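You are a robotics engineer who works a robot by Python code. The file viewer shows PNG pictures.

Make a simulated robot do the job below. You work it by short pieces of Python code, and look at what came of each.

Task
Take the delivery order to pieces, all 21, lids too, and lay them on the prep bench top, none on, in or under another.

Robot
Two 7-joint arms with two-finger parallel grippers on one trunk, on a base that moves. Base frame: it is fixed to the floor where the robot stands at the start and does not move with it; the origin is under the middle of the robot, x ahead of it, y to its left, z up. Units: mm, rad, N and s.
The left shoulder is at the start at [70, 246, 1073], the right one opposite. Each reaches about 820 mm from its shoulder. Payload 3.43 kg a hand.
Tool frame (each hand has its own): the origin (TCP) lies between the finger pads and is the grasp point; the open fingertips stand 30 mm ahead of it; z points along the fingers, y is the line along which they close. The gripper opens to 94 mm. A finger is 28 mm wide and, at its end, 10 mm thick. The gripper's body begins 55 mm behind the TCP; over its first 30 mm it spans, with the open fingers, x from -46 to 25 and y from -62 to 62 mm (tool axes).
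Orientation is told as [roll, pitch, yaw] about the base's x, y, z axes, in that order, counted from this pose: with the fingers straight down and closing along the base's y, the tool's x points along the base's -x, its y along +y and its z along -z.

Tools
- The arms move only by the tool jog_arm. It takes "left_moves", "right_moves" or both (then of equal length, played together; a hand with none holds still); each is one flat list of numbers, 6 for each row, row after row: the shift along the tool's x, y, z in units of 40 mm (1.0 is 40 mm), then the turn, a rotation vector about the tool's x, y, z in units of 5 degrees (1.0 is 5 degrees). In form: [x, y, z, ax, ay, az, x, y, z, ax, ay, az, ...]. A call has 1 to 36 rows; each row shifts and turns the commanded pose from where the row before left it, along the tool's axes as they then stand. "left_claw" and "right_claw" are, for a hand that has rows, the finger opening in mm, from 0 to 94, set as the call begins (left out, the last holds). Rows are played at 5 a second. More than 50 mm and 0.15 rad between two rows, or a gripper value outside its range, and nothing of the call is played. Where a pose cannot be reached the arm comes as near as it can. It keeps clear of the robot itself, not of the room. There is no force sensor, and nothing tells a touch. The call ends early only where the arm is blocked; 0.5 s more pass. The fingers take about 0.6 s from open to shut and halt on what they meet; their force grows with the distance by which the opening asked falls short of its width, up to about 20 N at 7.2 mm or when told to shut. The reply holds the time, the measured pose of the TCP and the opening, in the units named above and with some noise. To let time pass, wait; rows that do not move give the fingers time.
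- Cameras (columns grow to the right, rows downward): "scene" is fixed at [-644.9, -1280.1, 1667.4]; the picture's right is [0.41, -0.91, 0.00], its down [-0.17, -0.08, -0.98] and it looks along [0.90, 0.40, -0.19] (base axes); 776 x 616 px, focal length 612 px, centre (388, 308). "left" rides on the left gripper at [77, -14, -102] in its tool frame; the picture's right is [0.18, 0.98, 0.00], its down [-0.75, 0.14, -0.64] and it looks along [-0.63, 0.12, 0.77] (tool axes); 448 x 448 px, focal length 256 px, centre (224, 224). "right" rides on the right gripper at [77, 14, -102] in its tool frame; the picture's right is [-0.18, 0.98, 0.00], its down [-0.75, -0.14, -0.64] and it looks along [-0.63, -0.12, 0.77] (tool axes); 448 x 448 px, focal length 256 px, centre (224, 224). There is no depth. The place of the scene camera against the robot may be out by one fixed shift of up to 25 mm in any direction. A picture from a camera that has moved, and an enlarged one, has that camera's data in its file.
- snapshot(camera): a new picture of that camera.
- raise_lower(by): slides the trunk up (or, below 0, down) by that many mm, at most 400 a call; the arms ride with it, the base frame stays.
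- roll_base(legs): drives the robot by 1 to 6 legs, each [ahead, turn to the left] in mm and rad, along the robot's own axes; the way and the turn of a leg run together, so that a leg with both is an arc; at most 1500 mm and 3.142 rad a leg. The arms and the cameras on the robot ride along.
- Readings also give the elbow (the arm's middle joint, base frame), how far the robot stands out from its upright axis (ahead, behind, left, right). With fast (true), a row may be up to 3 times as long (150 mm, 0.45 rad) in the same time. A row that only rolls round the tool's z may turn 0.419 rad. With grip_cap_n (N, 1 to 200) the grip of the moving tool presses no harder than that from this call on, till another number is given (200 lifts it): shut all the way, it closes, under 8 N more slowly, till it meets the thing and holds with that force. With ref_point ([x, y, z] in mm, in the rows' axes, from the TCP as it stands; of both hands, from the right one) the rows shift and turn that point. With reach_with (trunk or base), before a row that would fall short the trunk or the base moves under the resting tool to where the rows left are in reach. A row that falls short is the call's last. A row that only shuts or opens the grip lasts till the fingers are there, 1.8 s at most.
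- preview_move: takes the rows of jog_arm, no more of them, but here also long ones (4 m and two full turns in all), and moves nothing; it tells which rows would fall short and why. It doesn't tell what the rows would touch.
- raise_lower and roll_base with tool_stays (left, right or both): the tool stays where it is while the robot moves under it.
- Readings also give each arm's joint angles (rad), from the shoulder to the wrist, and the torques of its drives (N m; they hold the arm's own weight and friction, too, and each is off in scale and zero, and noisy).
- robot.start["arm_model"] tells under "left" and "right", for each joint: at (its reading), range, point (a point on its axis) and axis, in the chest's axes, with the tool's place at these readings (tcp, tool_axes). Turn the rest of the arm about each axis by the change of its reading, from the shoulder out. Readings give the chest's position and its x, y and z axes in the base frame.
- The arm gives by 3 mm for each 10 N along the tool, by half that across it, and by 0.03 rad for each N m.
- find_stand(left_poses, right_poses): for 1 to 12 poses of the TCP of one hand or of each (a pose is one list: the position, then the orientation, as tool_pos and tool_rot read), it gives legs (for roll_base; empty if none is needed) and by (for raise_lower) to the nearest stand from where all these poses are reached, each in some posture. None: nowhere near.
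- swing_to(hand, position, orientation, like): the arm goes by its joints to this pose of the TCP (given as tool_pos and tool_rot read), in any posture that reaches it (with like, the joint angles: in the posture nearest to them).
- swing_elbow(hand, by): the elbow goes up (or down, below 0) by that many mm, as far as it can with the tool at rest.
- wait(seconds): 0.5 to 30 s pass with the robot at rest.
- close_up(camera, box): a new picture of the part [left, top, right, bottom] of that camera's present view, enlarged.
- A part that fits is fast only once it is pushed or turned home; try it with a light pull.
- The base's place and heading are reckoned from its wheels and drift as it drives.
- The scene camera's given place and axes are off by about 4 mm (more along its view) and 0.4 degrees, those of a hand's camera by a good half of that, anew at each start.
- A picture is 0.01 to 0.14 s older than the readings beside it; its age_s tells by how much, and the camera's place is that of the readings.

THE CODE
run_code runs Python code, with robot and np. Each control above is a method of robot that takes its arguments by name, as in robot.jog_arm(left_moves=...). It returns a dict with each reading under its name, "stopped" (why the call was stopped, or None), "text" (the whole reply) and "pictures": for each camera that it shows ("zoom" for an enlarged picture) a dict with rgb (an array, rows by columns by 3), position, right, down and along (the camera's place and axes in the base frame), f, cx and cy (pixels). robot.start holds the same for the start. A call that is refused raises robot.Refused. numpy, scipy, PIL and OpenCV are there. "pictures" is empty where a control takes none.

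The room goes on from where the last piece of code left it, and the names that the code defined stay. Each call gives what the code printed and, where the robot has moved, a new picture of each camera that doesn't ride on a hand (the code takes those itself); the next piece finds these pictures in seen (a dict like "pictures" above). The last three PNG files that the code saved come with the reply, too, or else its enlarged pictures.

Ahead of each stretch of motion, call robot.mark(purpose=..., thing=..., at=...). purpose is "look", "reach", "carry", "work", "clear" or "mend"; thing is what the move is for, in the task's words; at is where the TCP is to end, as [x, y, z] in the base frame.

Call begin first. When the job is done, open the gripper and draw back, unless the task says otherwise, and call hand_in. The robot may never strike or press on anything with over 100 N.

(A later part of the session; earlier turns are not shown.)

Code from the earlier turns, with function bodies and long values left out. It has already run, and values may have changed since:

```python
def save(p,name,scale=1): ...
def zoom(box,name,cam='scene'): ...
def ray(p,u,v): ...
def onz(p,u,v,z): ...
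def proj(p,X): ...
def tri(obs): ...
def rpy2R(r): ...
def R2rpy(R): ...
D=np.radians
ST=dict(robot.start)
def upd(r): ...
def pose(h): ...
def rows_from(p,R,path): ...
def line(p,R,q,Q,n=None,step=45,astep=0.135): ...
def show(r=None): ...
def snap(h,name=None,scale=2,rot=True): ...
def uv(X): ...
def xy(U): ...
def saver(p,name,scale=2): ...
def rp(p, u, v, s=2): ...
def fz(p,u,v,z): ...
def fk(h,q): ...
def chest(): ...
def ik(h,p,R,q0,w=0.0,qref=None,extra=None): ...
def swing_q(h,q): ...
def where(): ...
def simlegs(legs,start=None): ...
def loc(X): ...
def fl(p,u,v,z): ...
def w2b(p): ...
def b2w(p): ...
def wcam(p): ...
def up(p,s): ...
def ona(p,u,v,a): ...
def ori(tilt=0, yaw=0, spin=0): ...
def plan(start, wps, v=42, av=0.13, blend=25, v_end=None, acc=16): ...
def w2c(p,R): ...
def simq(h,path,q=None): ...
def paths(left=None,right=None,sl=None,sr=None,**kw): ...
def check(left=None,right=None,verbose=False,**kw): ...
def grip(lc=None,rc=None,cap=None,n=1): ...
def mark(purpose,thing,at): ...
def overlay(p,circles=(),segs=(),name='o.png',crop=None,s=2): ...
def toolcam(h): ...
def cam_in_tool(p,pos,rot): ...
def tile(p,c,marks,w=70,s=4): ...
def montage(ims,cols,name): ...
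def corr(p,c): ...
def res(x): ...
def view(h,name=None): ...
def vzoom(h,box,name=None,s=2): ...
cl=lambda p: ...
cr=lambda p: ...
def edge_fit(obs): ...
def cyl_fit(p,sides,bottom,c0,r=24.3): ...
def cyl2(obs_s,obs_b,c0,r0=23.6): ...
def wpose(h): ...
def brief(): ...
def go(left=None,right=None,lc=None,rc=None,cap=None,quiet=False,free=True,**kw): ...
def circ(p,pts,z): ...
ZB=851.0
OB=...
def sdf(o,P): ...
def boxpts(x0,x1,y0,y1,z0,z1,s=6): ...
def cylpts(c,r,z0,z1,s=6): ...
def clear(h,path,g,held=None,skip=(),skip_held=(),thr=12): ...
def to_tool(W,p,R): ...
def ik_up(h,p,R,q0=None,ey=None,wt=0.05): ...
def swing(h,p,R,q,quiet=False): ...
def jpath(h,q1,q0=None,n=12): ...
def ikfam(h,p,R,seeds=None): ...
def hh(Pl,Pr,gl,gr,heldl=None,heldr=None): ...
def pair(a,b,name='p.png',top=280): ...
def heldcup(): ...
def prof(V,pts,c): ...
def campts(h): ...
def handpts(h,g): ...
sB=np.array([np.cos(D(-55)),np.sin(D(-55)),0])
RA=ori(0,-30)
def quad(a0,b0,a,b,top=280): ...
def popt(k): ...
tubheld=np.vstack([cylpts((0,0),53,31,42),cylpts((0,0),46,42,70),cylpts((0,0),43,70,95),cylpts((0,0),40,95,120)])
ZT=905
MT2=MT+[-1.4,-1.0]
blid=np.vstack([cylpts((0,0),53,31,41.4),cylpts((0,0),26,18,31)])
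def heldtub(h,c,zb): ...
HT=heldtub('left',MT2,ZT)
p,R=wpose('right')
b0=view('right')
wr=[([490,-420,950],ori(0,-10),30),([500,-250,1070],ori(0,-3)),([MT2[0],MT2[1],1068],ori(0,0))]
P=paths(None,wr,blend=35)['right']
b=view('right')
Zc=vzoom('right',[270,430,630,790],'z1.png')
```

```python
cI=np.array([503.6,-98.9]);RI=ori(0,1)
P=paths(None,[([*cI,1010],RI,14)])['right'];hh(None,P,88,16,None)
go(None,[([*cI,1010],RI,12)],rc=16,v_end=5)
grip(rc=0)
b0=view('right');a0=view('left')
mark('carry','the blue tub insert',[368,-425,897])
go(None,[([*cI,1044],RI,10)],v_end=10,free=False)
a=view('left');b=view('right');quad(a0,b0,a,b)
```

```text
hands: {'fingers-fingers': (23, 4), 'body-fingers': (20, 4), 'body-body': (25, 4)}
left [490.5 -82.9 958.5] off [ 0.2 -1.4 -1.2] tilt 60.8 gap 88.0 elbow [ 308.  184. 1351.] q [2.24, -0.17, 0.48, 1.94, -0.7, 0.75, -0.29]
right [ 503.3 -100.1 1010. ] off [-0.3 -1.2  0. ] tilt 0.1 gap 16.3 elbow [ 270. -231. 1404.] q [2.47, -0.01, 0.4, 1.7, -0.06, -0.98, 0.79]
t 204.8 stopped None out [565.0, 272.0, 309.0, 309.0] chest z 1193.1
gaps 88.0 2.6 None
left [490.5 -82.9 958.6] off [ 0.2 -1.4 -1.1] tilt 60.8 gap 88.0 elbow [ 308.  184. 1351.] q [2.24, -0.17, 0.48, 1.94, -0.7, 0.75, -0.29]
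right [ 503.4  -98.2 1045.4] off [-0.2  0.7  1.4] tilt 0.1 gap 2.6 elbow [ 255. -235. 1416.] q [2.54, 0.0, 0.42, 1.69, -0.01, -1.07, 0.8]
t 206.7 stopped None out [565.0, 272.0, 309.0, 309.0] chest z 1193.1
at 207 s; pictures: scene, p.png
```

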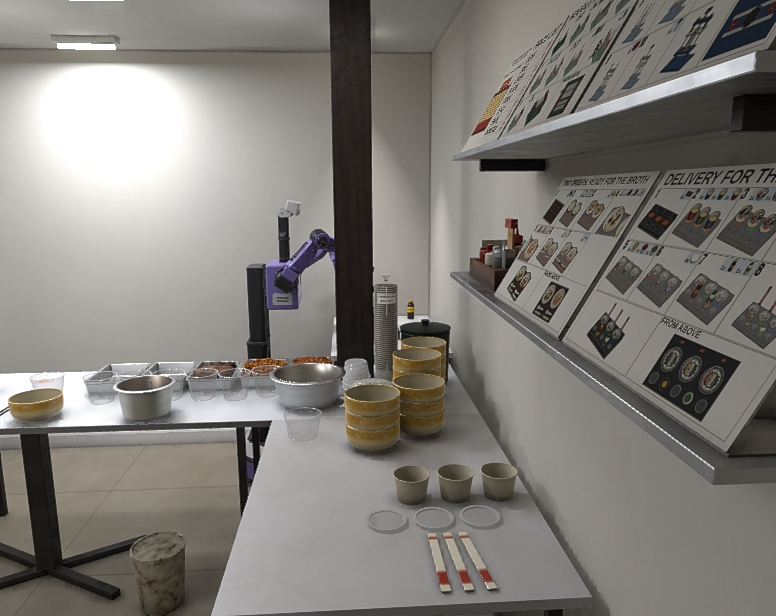

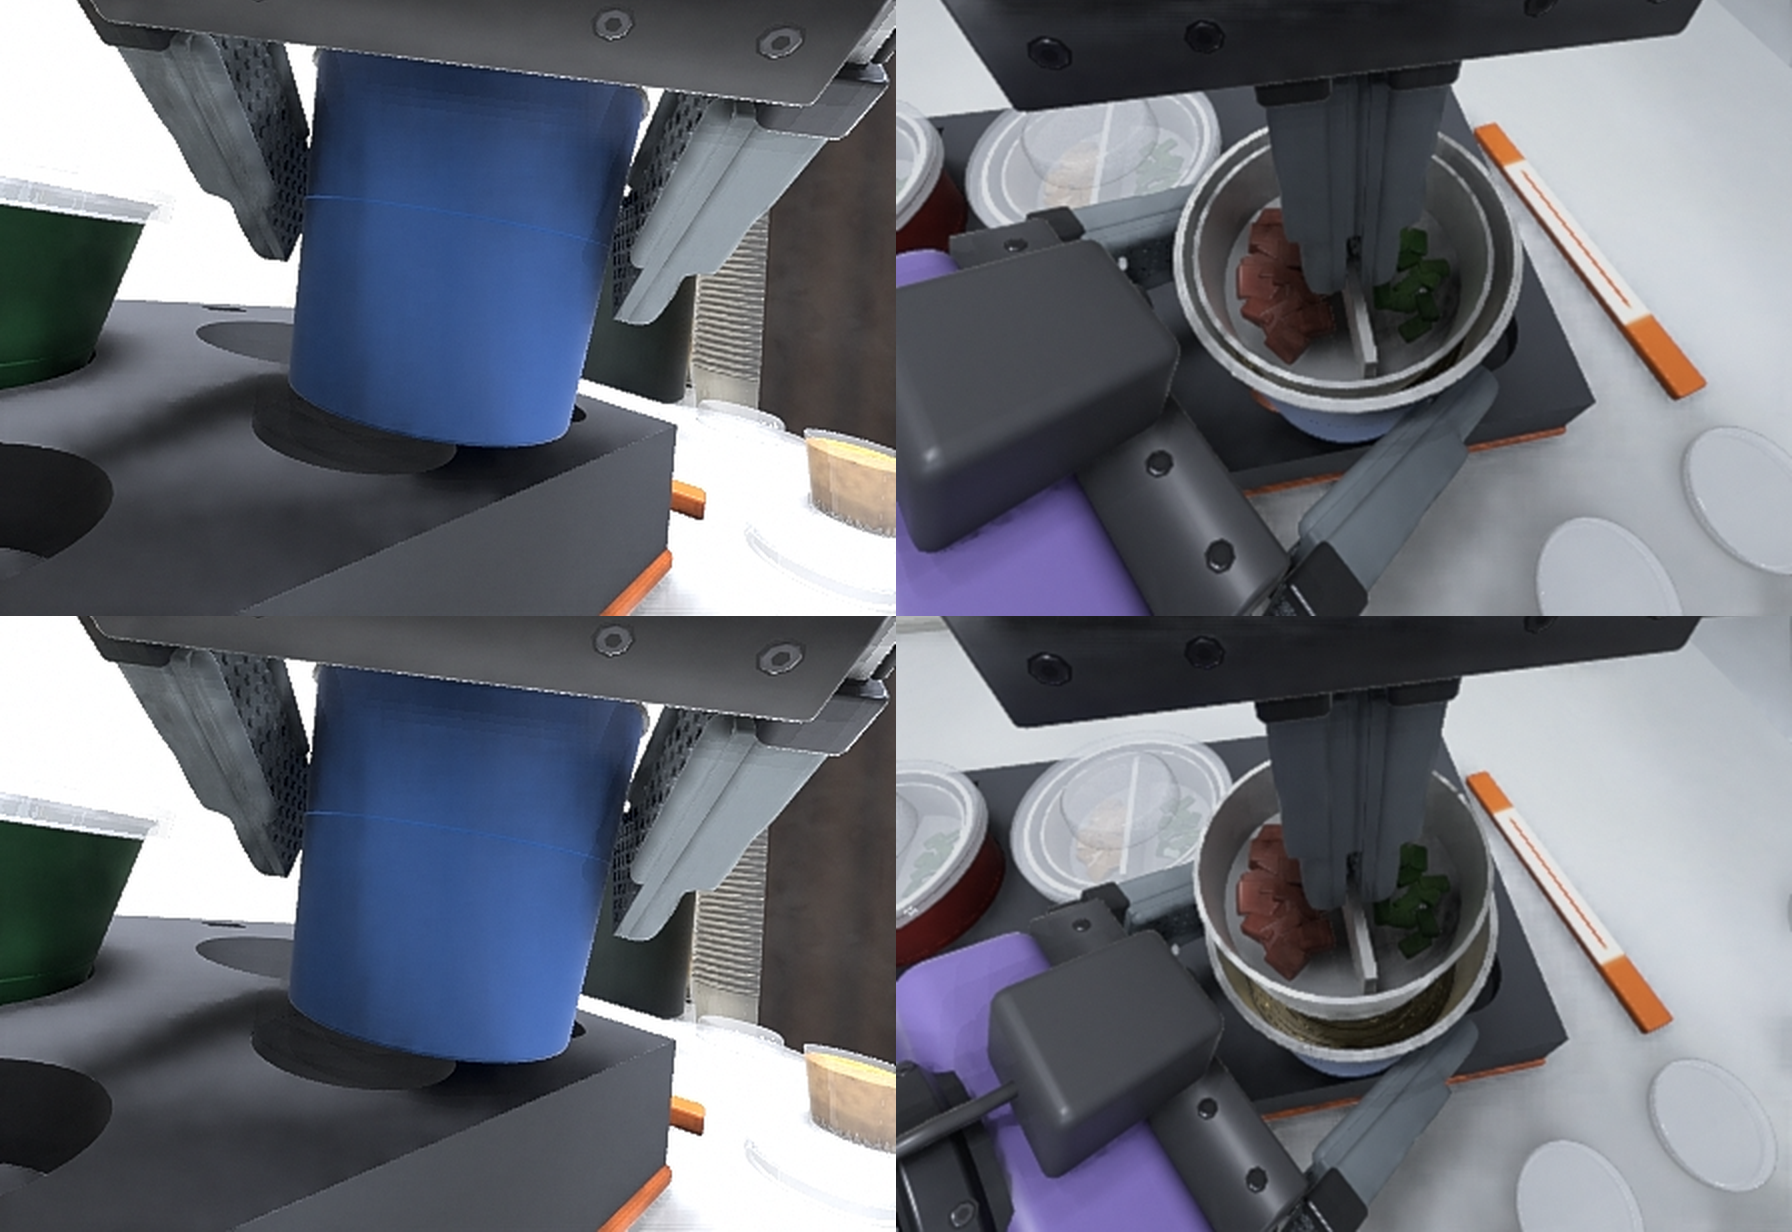

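```python
ins=np.vstack([cylpts((0,0),43,21,30),cylpts((0,0),39,30,44.5)])
p,R=wpose('right');pl,Rl=wpose('left')
wr=[(p+sB*50+[0,0,10],RI,25),([420,-350,1020],ori(0,0)),([370,-424,955],ori(0,0)),([370,-424,895.5],ori(0,0),22)]
def tubpose(c,zb,yaw,off=54): 
    s=np.array([np.cos(D(yaw)),np.sin(D(yaw)),0]);return (np.r_[c,zb+off]-s*23.5,ori(61,yaw))
wl=[(pl+[0,0,0.5],Rl,2),(*tubpose([490,-60],935,-48),30),tubpose([520,120],990,-20),tubpose([700,268],960,0),(*tubpose([735,268],905,0),30),(*tubpose([735,268],850.3,0),20)]
wl=wl[1:]
P=paths(wl,wr,blend=30,acc=10);check(wl,wr,blend=30,acc=10)
clear('left',P['left'],94,HT,thr=15);clear('right',P['right'],16,ins,thr=15);hh(P['left'],P['right'],88,3,HT,ins)
```

```text
left 18 rows; err 0.0 elbow out 270 q end [1.94, 0.08, 0.02, 1.4, -0.22, 0.61, -0.18]
right 18 rows; err 0.0 elbow out 424 q end [2.62, 0.63, -0.34, 2.09, -0.69, -0.52, 0.26]
every row is in reach
left close: {'fingers-lid_green': (10.6, 1), 'camera-bench': (10.4, 17), 'held-carrier': (10.1, 0), 'held-bench': (-1.5, 17), 'held-tub_green': (10.5, 3), 'held-lid_green': (3.2, 3)}
right close: {'fingers-bench': (14.5, 17), 'held-bench': (0.0, 17)}
hands: {'held-fingers': (5, 1), 'fingers-held': (26, 0), 'held-held': (1, 1)}
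at 207 s; pictures: scene
```

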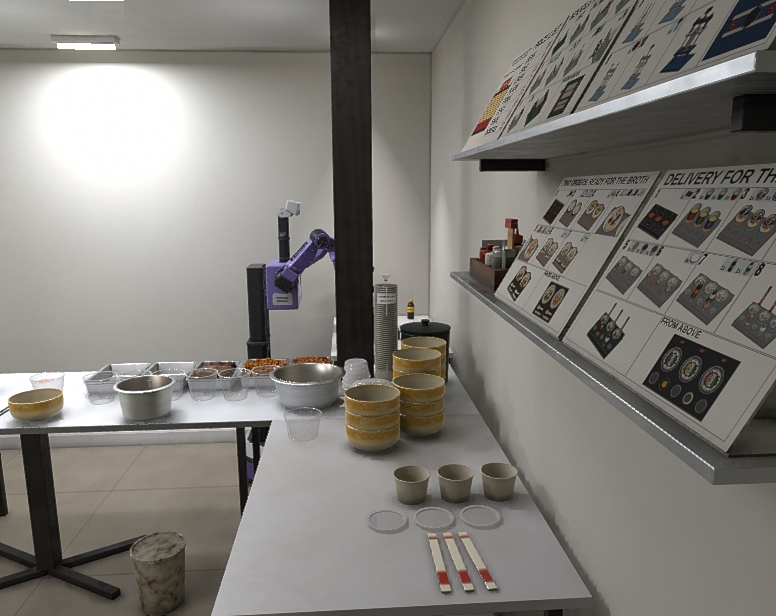

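```python
wr=[(p+sB*55+[0,0,16],RI,30),([420,-350,1020],ori(0,0)),([370,-424,955],ori(0,0)),([370,-424,895.5],ori(0,0),22)]
wl=[(*tubpose([468,-50],908,-52),25),tubpose([462,60],965,-35),tubpose([540,215],985,-10),tubpose([715,268],945,0),(*tubpose([735,268],900,0),30),(*tubpose([735,268],851.0,0),20)]
P=paths(wl,wr,blend=25,acc=10);check(wl,wr,blend=25,acc=10)
clear('left',P['left'],94,HT,thr=20);clear('right',P['right'],16,ins,thr=15);hh(P['left'],P['right'],88,3,HT,ins)
```

```text
left 20 rows; err 0.0 elbow out 275 q end [1.94, 0.08, 0.02, 1.41, -0.22, 0.61, -0.17]
right 20 rows; err 0.0 elbow out 424 q end [2.63, 0.63, -0.34, 2.09, -0.69, -0.52, 0.27]
every row is in reach
left close: {'fingers-tub_green': (19.5, 0), 'fingers-lid_green': (13.0, 0), 'camera-bench': (11.1, 19), 'held-carrier': (7.2, 0), 'held-bench': (-0.8, 19)}
right close: {'fingers-bench': (14.5, 19), 'held-bench': (0.0, 19)}
hands: {'held-fingers': (25, 0), 'held-held': (10, 0)}
at 207 s; pictures: scene
```

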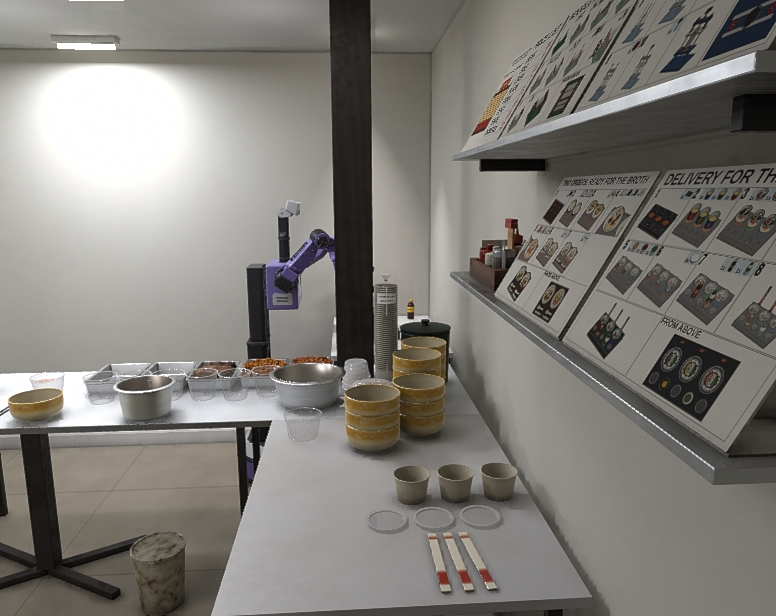

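```python
wl[-1]=(*tubpose([735,268],850.3,0),20)
mark('carry','the blue tub and its insert',wl[-1][0])
go(wl,wr,blend=25,acc=10,v_end=4,free=False)
a0=view('left');b0=view('right')
mark('clear','the blue tub and its insert',[640,268,930])
grip(lc=94,rc=14)
a=view('left');b=view('right');quad(a0,b0,a,b);brief()
OB['tub_blue']=('cyl',735,268,48,ZB,938);OB['ins_blue']=('cyl',370,-424,43,ZB,876)
```

```text
left [708.4 268.2 906.5] off [-3.1  0.2  2.2] tilt 61.5 gap 87.9 elbow [ 349.  270. 1270.] q [1.94, 0.08, 0.02, 1.41, -0.23, 0.63, -0.18]
right [ 371.1 -423.1  905.7] off [ 1.1  0.9 10.2] tilt 0.7 gap 2.8 elbow [ 198. -422. 1382.] q [2.66, 0.63, -0.34, 2.1, -0.7, -0.54, 0.28]
t 211.3 stopped None out [743.0, 272.0, 328.0, 496.0] chest z 1193.6
gaps 94.1 14.5 None
left [710.9 267.4 904.7] off [-0.6 -0.6  0.4] tilt 61.0 gap 94.1 elbow [ 348.  272. 1268.] q [1.94, 0.08, 0.03, 1.41, -0.23, 0.62, -0.18]
right [ 371.4 -423.4  896.1] off [1.4 0.6 0.6] tilt 0.1 gap 14.5 elbow [ 200. -425. 1380.] q [2.64, 0.64, -0.34, 2.09, -0.71, -0.53, 0.28]
t 212.3 stopped None out [745.0, 272.0, 329.0, 499.0] chest z 1193.2
at 212 s; pictures: scene, p.png
```

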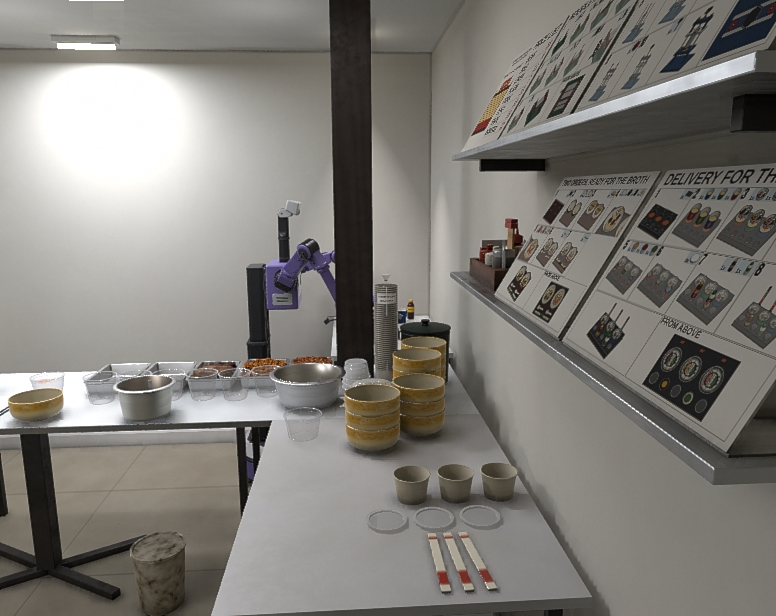

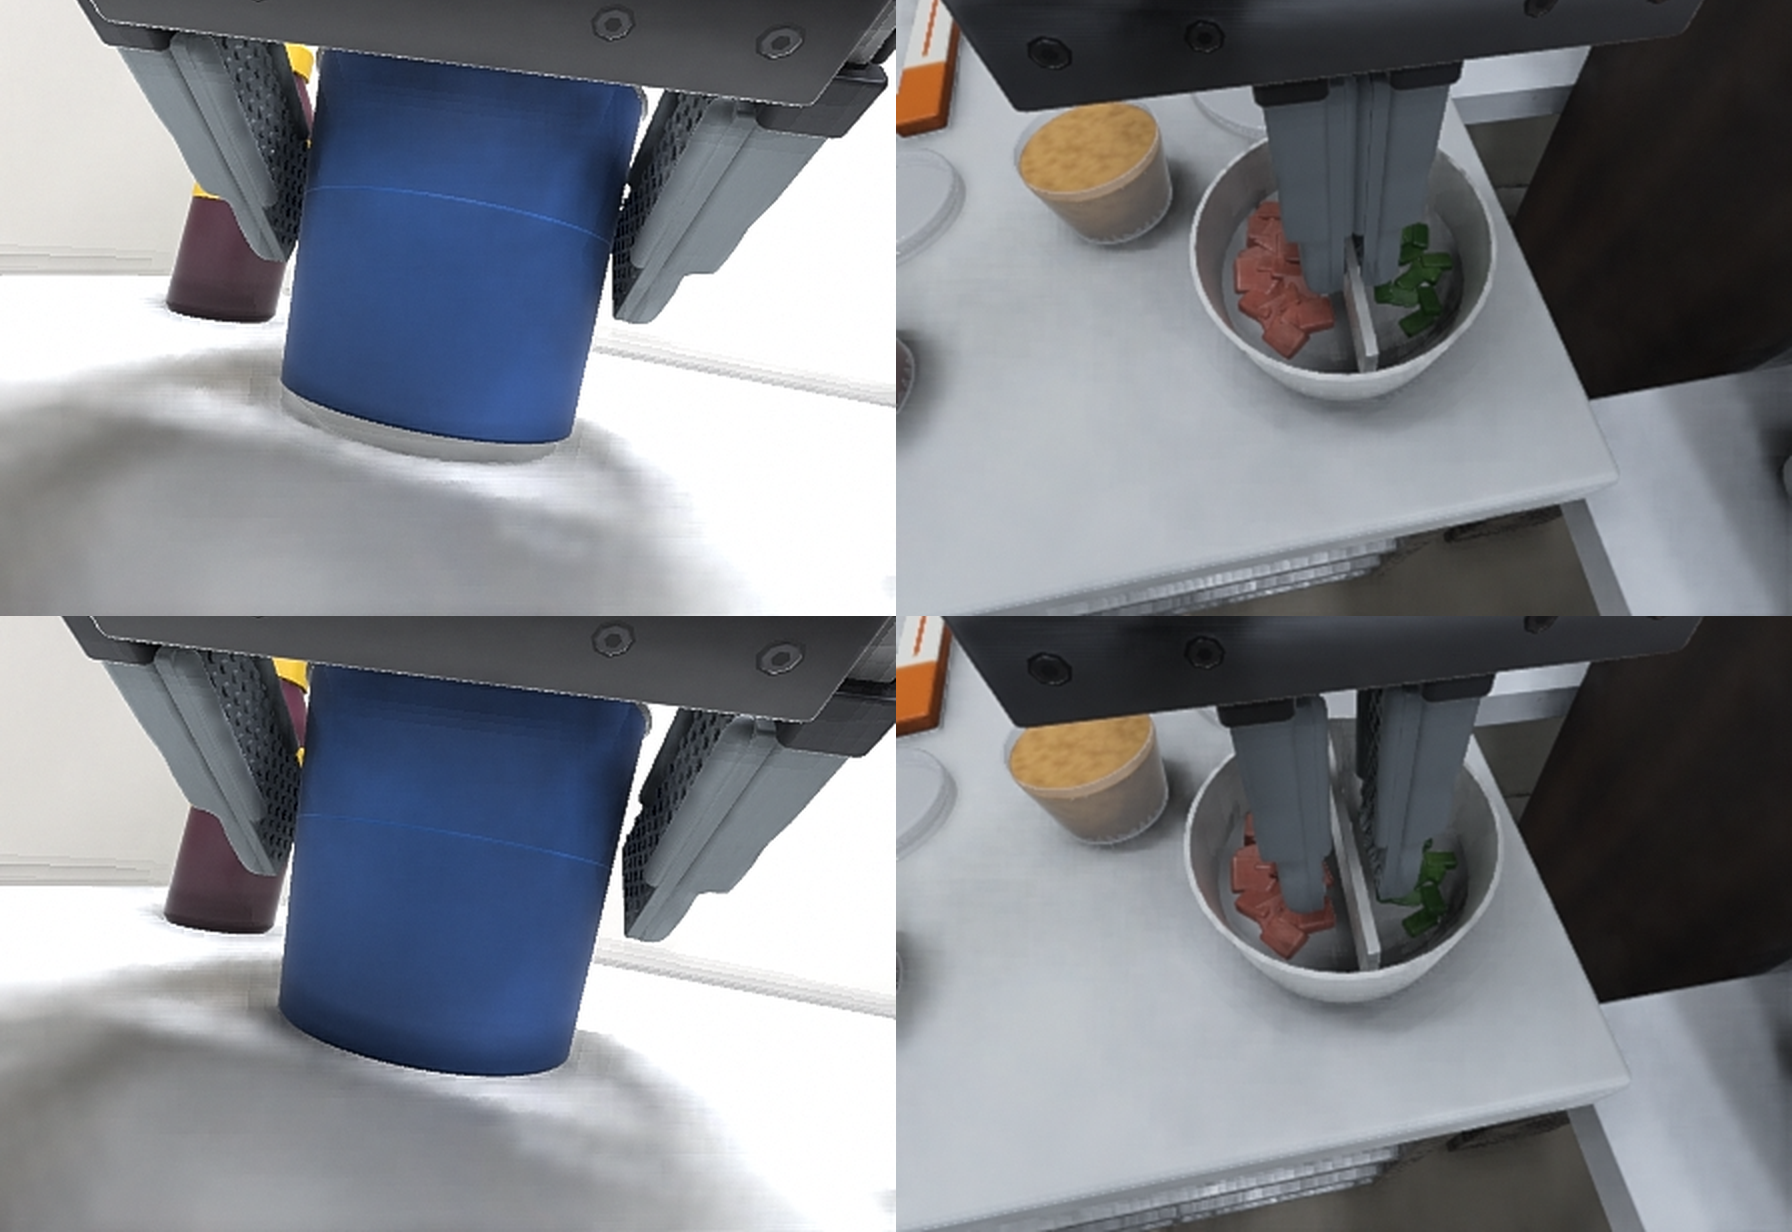

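```python
pts=[(u-896,v+280) for u,v in[(1190,260),(1497,250),(1345,378),(1235,335),(1455,332),(1232,163),(1460,172)]]
for z in(880,884,888): print(z,circ(b0,pts,z))
print(onz(b0,1350-896,680,851))
MT=np.array([505,100.]);RB=ori(61,55);sB=np.array([np.cos(D(55)),np.sin(D(55)),0]);RA=ori(0,30)
Bpre=np.r_[MT,959]-sB*94
pl,Rl=wpose('left');pr,Rr=wpose('right')
OB['ins_blue']=('cyl',370,-424,43,ZB,886)
wl=[(pl+[-65,0,8],Rl,30),([620,250,1010],ori(40,5)),([592,116.2,1022],RA)]
for via in (([440,-200,1010],ori(20,25)),([450,-150,1010],ori(35,20)),([450,-150,1010],ori(45,16))):
    wr=[(pr+[0,0,60],Rr,30),via,(Bpre,RB)]
    P=paths(wl,wr,blend=30);s=simq('right',P['right']);print(len(s),round(max(x[1] for x in s),1),round(min(x[2][1] for x in s)),np.round(s[-1][0],2).tolist())
s=simq('left',P['left']);print([np.round(x[0][4:],1).tolist() for x in s[::2]],round(max(x[2][1] for x in s)),np.round(s[-1][0],2).tolist())
clear('left',P['left'],94);clear('right',P['right'],14);hh(P['left'],P['right'],94,14)
```

```text
880 (array([ 378.6, -422.9,   44.5]), 1.0)
884 (array([ 375.9, -422.4,   43.1]), 1.0)
888 (array([ 373.2, -421.9,   41.7]), 1.0)
[ 337.5 -417.9  851. ]
16 0.0 -425 [2.35, -0.18, 0.36, 2.17, -0.85, 0.99, -0.28]
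16 0.0 -425 [2.4, -0.33, 0.31, 2.17, -0.88, 1.08, -0.15]
16 0.0 -425 [2.42, -0.38, 0.29, 2.17, -0.89, 1.11, -0.11]
[[-0.2, 0.7, -0.2], [-0.3, 0.8, -0.2], [-0.1, 0.5, -0.2], [0.1, 0.1, -0.0], [0.3, -0.3, 0.2], [0.4, -0.6, 0.5], [0.5, -0.9, 0.7], [0.6, -1.2, 0.9]] 269 [2.31, -0.32, -0.01, 1.26, 0.6, -1.22, 0.96]
left close: {'fingers-tub_blue': (-1.0, 0), 'camera-bench': (11.0, 0)}
right close: {'fingers-ins_blue': (-14.0, 0)}
hands: {}
at 212 s; pictures: none, as the robot has not moved
```

```python
wr=[(pr+[0,0,60],Rr,30),([440,-200,1010],ori(20,25)),(Bpre,RB)]
P=paths(wl,wr,blend=30);clear('right',P['right'],14);check(wl,wr,blend=30)
mark('reach','the red tub lid',[592,116,979])
go(wl,wr,blend=30,v_end=12)
a=view('left');b=view('right');pair(a,b)
```

```text
right close: {'fingers-ins_blue': (-14.0, 0)}
left 16 rows; err 0.0 elbow out 269 q end [2.31, -0.32, -0.01, 1.26, 0.6, -1.22, 0.96]
right 16 rows; err 0.0 elbow out 425 q end [2.35, -0.18, 0.36, 2.17, -0.85, 0.99, -0.28]
every row is in reach
left [ 593.   115.2 1020.5] off [ 1.  -1.  -1.5] tilt 0.1 gap 94.1 elbow [ 298.  183. 1363.] q [2.3, -0.21, 0.14, 1.26, 0.37, -1.2, 1.08]
right [451.9  24.  960.1] off [0.8 1.  1.1] tilt 60.7 gap 14.5 elbow [ 294. -192. 1371.] q [2.34, -0.15, 0.37, 2.17, -0.84, 0.96, -0.3]
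t 216.6 stopped None out [651.0, 272.0, 311.0, 309.0] chest z 1193.5
at 217 s; pictures: scene, p.png
```

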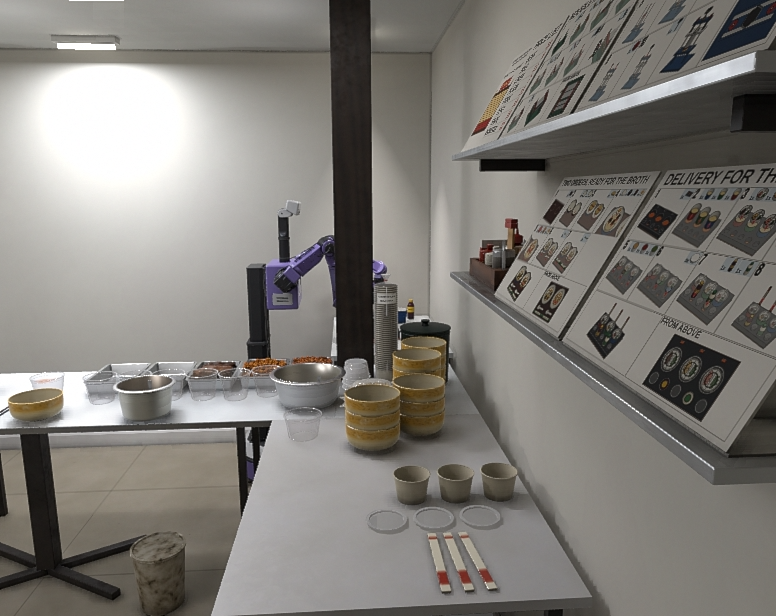

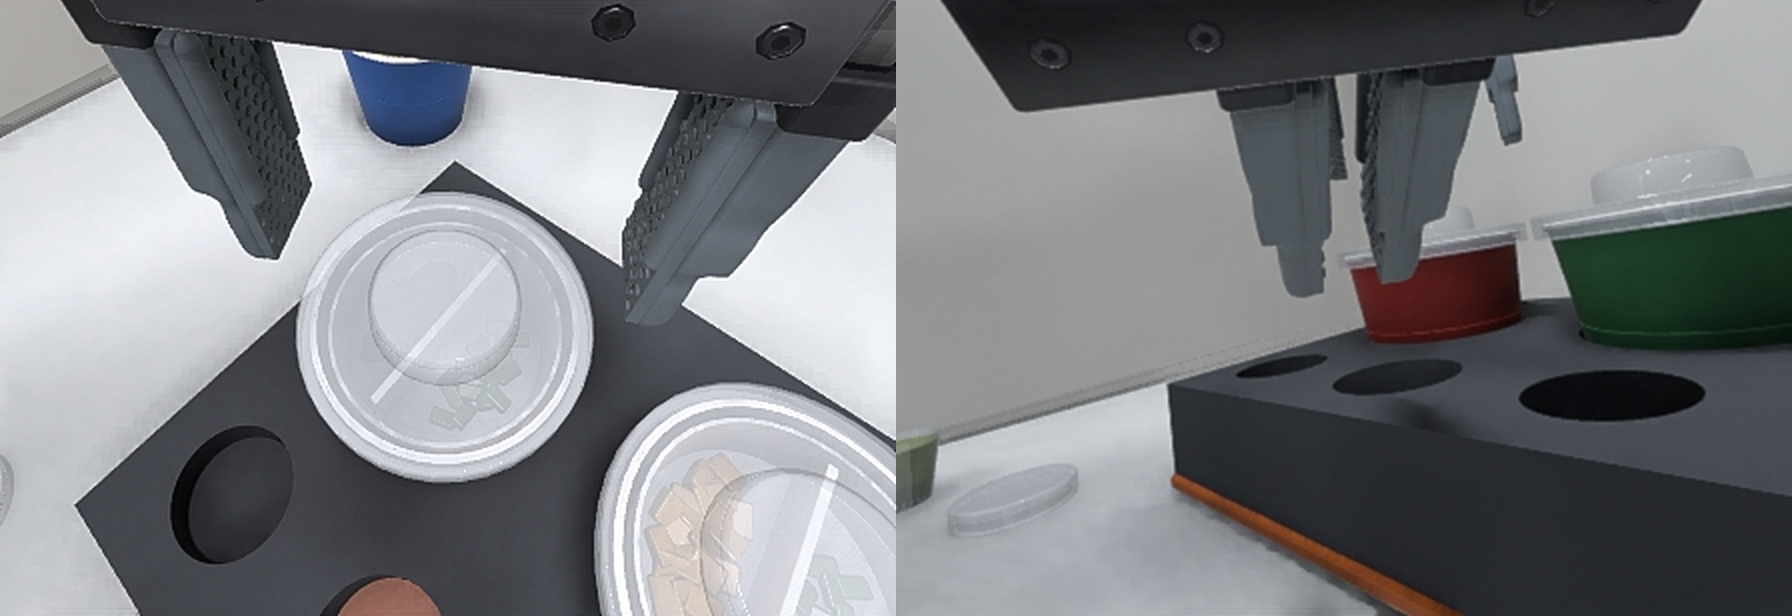

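```python
T=lambda pts,dx=0:[(u-dx,v+280) for u,v in pts]
c3,e=circ(a,T([(296,333),(445,191),(594,333),(342,230),(548,232)]),946);print(c3,e)
c4,e=circ(a,T([(369,300),(445,230),(521,300),(391,250),(499,250)]),959);print(c4,e)
cB=(c3[:2]+c4[:2])/2
go([([*cB,978.7],RA,18)],lc=72,rc=94,v_end=5,quiet=True)
grip(lc=0)
assert 49<ST['left_finger_gap']<54
popt('red')
wl=[([*cB,1000],RA,7),([*cB,1029],RA,12),([*MT,1027.7],RA,18)]
P=paths(wl,blend=5,acc=5)['left'];clear('left',P,52,tubheld);hh(P,None,52,94,tubheld)
mark('carry','the red tub',[*MT,1027.7])
go(wl,blend=5,v_end=5,acc=5)
a=view('left');b=view('right');pair(a,b)
ZT=906
overlay(b,[(*MT,ZT,38),(*MT,ZT+80.3,46.5,(255,255,0)),(*MT,ZT+80.3,52.7,(255,0,0))],name='z1.png',crop=(220,330,650,760))
```

```text
[591.6 117.1  52.4] 0.3
[591.  116.4  25.6] 0.2
gaps 52.0 93.7 None
left close: {'held-carrier': (-23.2, 0), 'held-bench': (9.6, 0)}
hands: {}
left [ 505.    99.9 1027.6] off [-0.  -0.1 -0.1] tilt 0.1 gap 52.0 elbow [ 246.  184. 1413.] q [2.57, -0.19, 0.26, 1.69, 0.28, -0.99, 1.1]
right [452.1  23.7 959.6] off [0.8 0.4 0.3] tilt 61.1 gap 93.7 elbow [ 293. -198. 1373.] q [2.34, -0.14, 0.37, 2.17, -0.84, 0.96, -0.3]
t 221.7 stopped None out [563.0, 272.0, 310.0, 309.0] chest z 1193.4
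at 222 s; pictures: scene, p.png, z1.png
```

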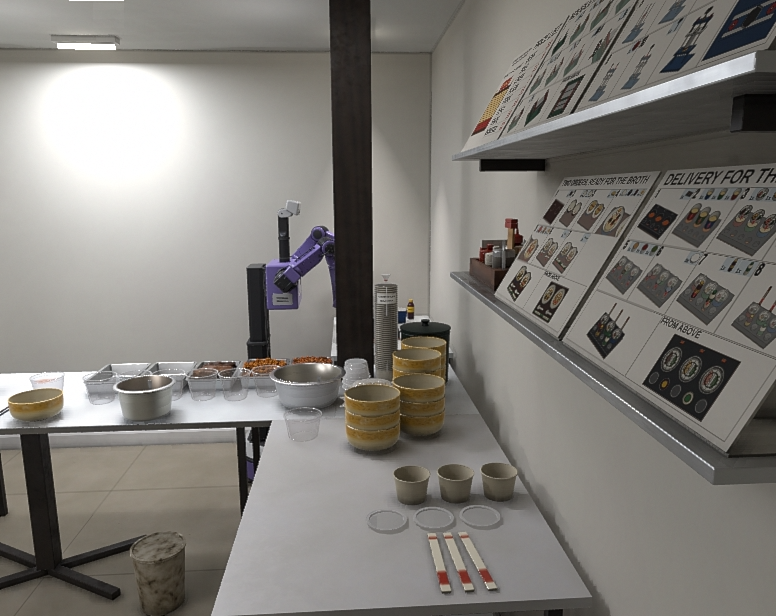

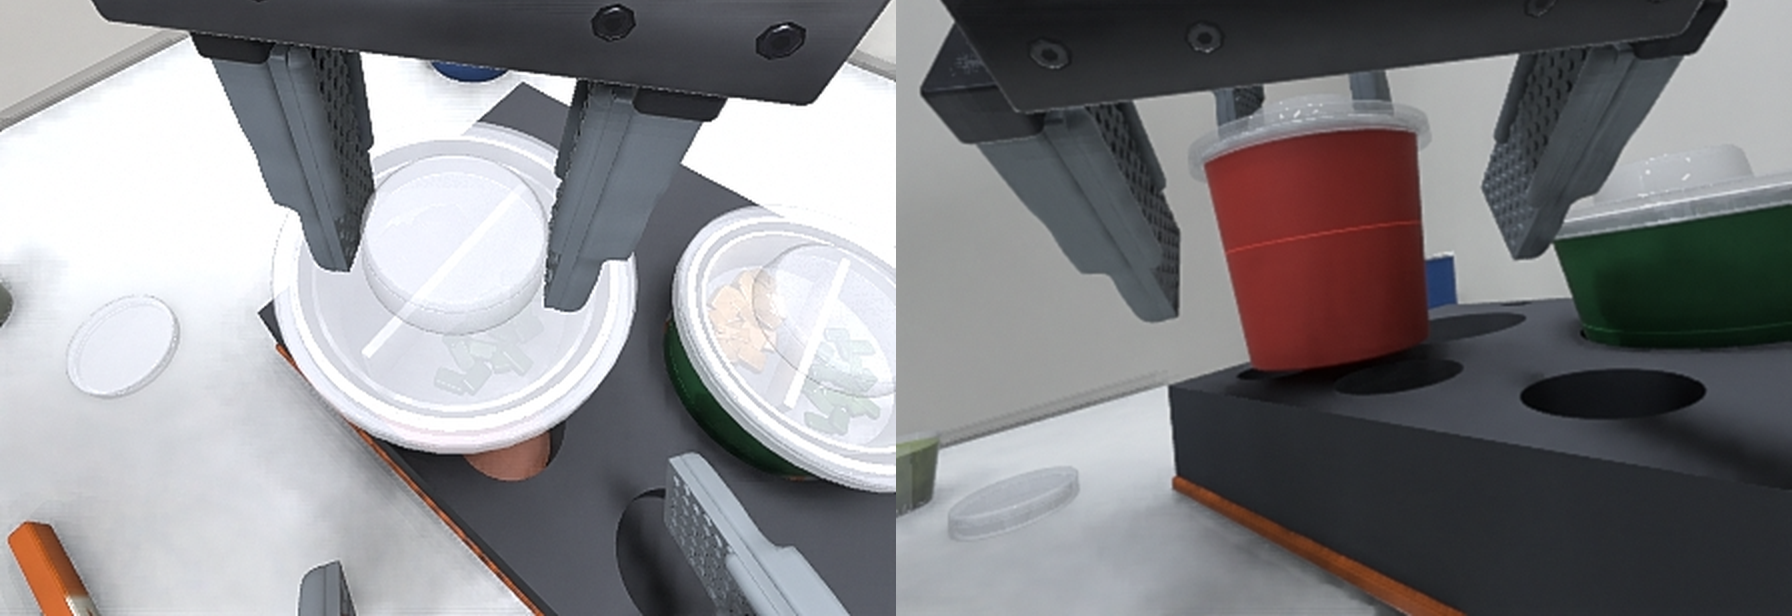

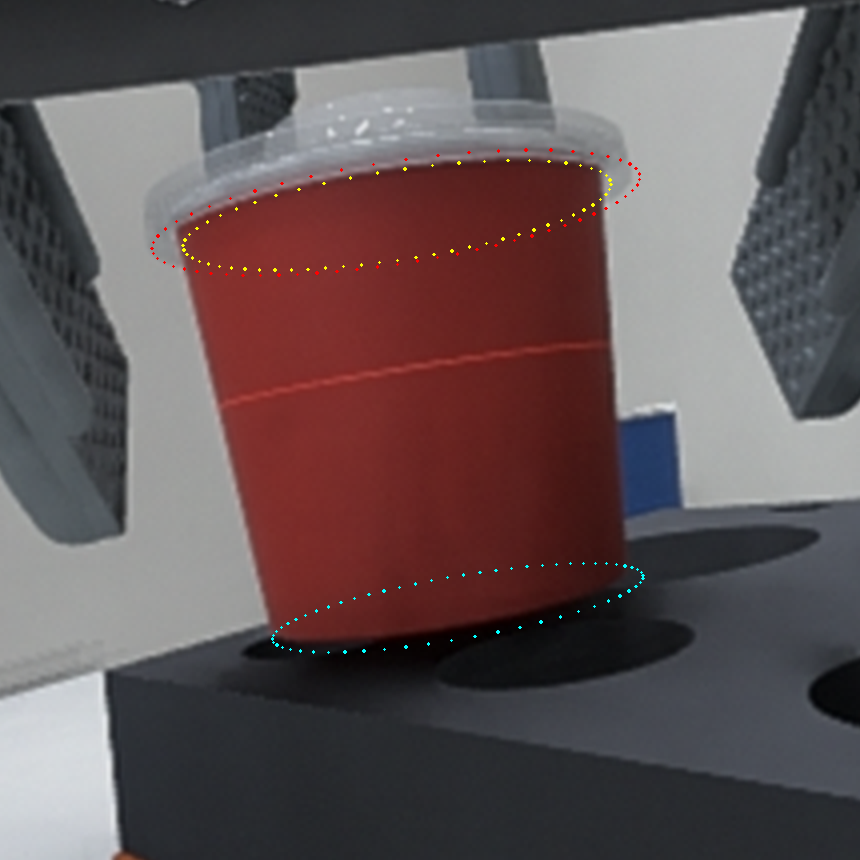

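```python
ZT=907;MT2=MT+[-1.0,0.7]
Bg=np.r_[MT2,ZT+54]-sB*23.5
P=paths(None,[(Bg,RB,20)])['right'];clear('right',P,94)
mark('reach','the red tub (to hold it)',Bg)
go(None,[(Bg,RB,20)],quiet=True)
grip(rc=0)
assert 84<ST['right_finger_gap']<91
a0=view('left');b0=view('right')
mark('work','the red tub lid (pull it off)',[*MT,1042])
p,R=wpose('left')
go([(p+[0,0,14],R,3.5)],v_end=3.5,free=False)
a=view('left');b=view('right');quad(a0,b0,a,b)
HT=heldtub('right',MT2,ZT)
wl=[(p+sB*45+[0,0,26],RA,22),([590,310,1030],ori(0,15)),([620,392,970],ori(0,8)),([620,392,892.6],ori(0,8),25)]
P=paths(wl,blend=25)['left'];check(wl,blend=25);clear('left',P,68,blid,thr=25);hh(P,None,52,88,blid,HT)
```

```text
right close: {}
gaps 52.0 87.8 None
left [ 505.7   99.9 1042.3] off [ 0.7 -0.1  0.6] tilt 0.1 gap 52.0 elbow [ 244.  187. 1423.] q [2.6, -0.18, 0.27, 1.69, 0.29, -1.03, 1.12]
right [490.3  82.4 960.8] off [-0.3  0.5 -0.3] tilt 60.8 gap 87.8 elbow [ 305. -184. 1352.] q [2.25, -0.18, 0.47, 1.94, -0.71, 0.76, -0.27]
t 225.2 stopped None out [563.0, 272.0, 310.0, 309.0] chest z 1193.1
left 14 rows; err 0.0 elbow out 344 q end [1.91, 0.35, 0.1, 0.97, 0.04, -1.1, 0.3]
every row is in reach
left close: {'fingers-bench': (11.6, 13), 'held-bench': (0.2, 13)}
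hands: {'held-fingers': (23, 0), 'held-body': (17, 0), 'fingers-held': (22, 0), 'held-held': (11, 0)}
at 225 s; pictures: scene, p.png
```

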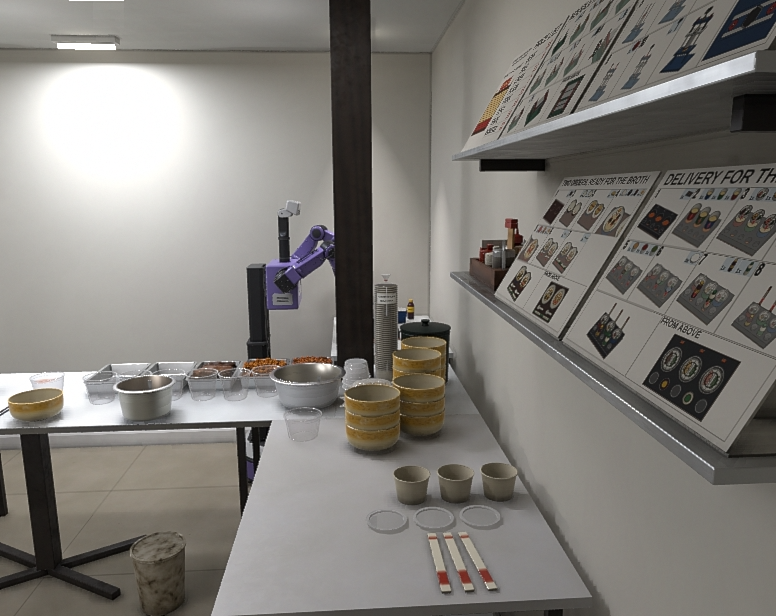

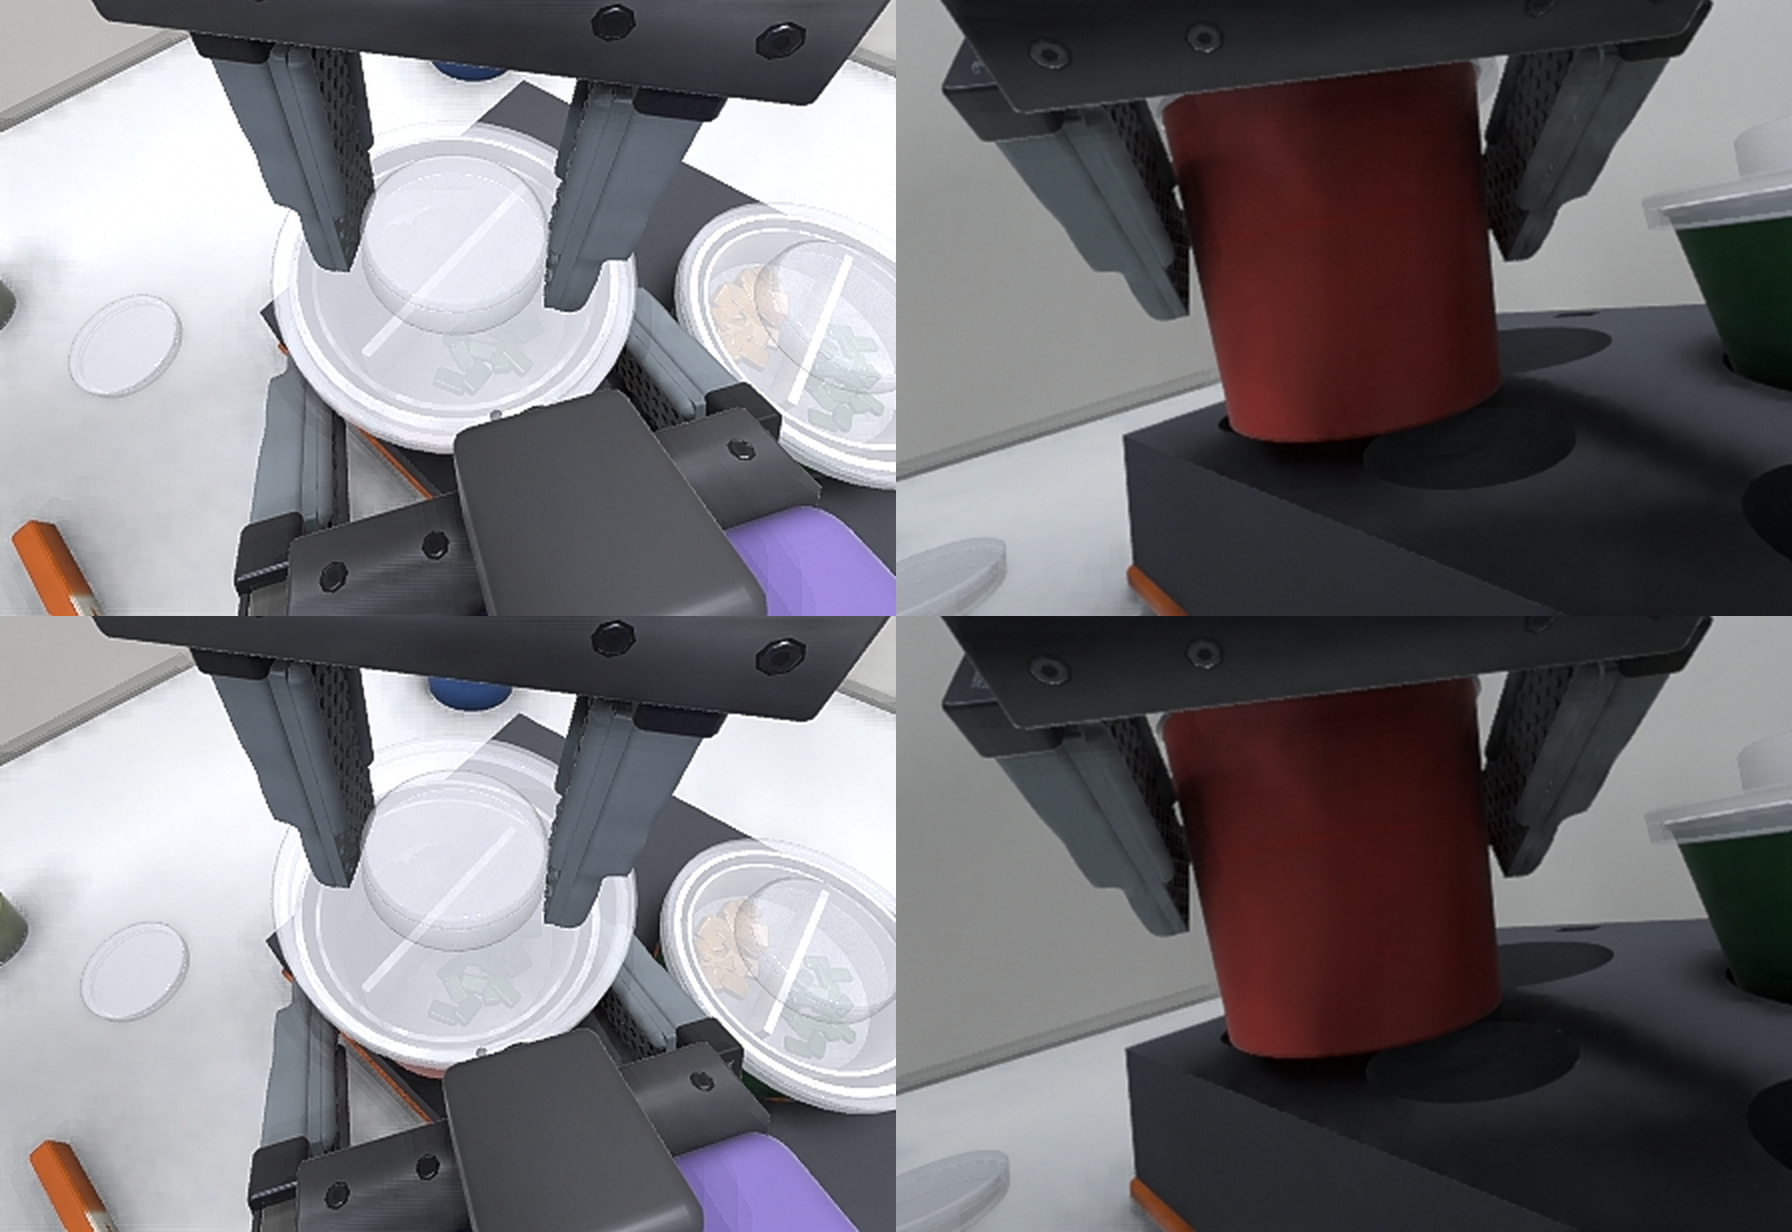

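```python
mark('carry','the red tub lid',[620,392,892.6])
go(wl,blend=25,v_end=5)
mark('clear','the red tub lid',[620,392,960])
grip(lc=68)
OB['lid_red']=('cyl',620,392,53,ZB,861.5);OB['knob_red']=('cyl',620,392,27,ZB,875)
a0=view('left')
wl=[([616,388,950],ori(0,8),30),([535,240,1072],ori(0,3)),([MT2[0],MT2[1],1070],ori(0,0))]
P=paths(wl,blend=35)['left'];check(wl,blend=35);clear('left',P,68);hh(P,None,68,88,None,HT)
mark('reach','the red tub insert',[MT2[0],MT2[1],1012])
go(wl,blend=35,v_end=12)
a=view('left');pair(a0,a);Zc=vzoom('left',[270,430,630,790],'z1.png')
```

```text
left [621.8 390.3 895.2] off [ 1.8 -1.7  2.6] tilt 0.0 gap 52.0 elbow [ 335.  340. 1259.] q [1.92, 0.34, 0.08, 0.98, 0.06, -1.1, 0.29]
right [490.6  82.4 960.9] off [-0.   0.5 -0.2] tilt 60.8 gap 87.8 elbow [ 305. -184. 1352.] q [2.25, -0.18, 0.47, 1.94, -0.71, 0.76, -0.27]
t 228.6 stopped None out [670.0, 272.0, 441.0, 309.0] chest z 1193.1
gaps 68.1 87.8 None
left 12 rows; err 0.0 elbow out 341 q end [2.62, -0.09, 0.34, 1.67, 0.19, -1.12, 0.71]
every row is in reach
left close: {'fingers-lid_red': (8.1, 0), 'fingers-knob_red': (5.9, 0)}
hands: {'fingers-body': (13, 11)}
left [ 503.2  101.3 1070. ] off [-0.8  0.6  0. ] tilt 0.1 gap 68.1 elbow [ 236.  221. 1428.] q [2.62, -0.06, 0.35, 1.68, 0.16, -1.11, 0.73]
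right [490.5  82.3 960.9] off [-0.1  0.4 -0.2] tilt 60.8 gap 87.8 elbow [ 305. -184. 1352.] q [2.25, -0.18, 0.47, 1.94, -0.71, 0.76, -0.27]
t 232.2 stopped None out [563.0, 272.0, 309.0, 309.0] chest z 1193.3
at 232 s; pictures: scene, p.png, z1.png
```

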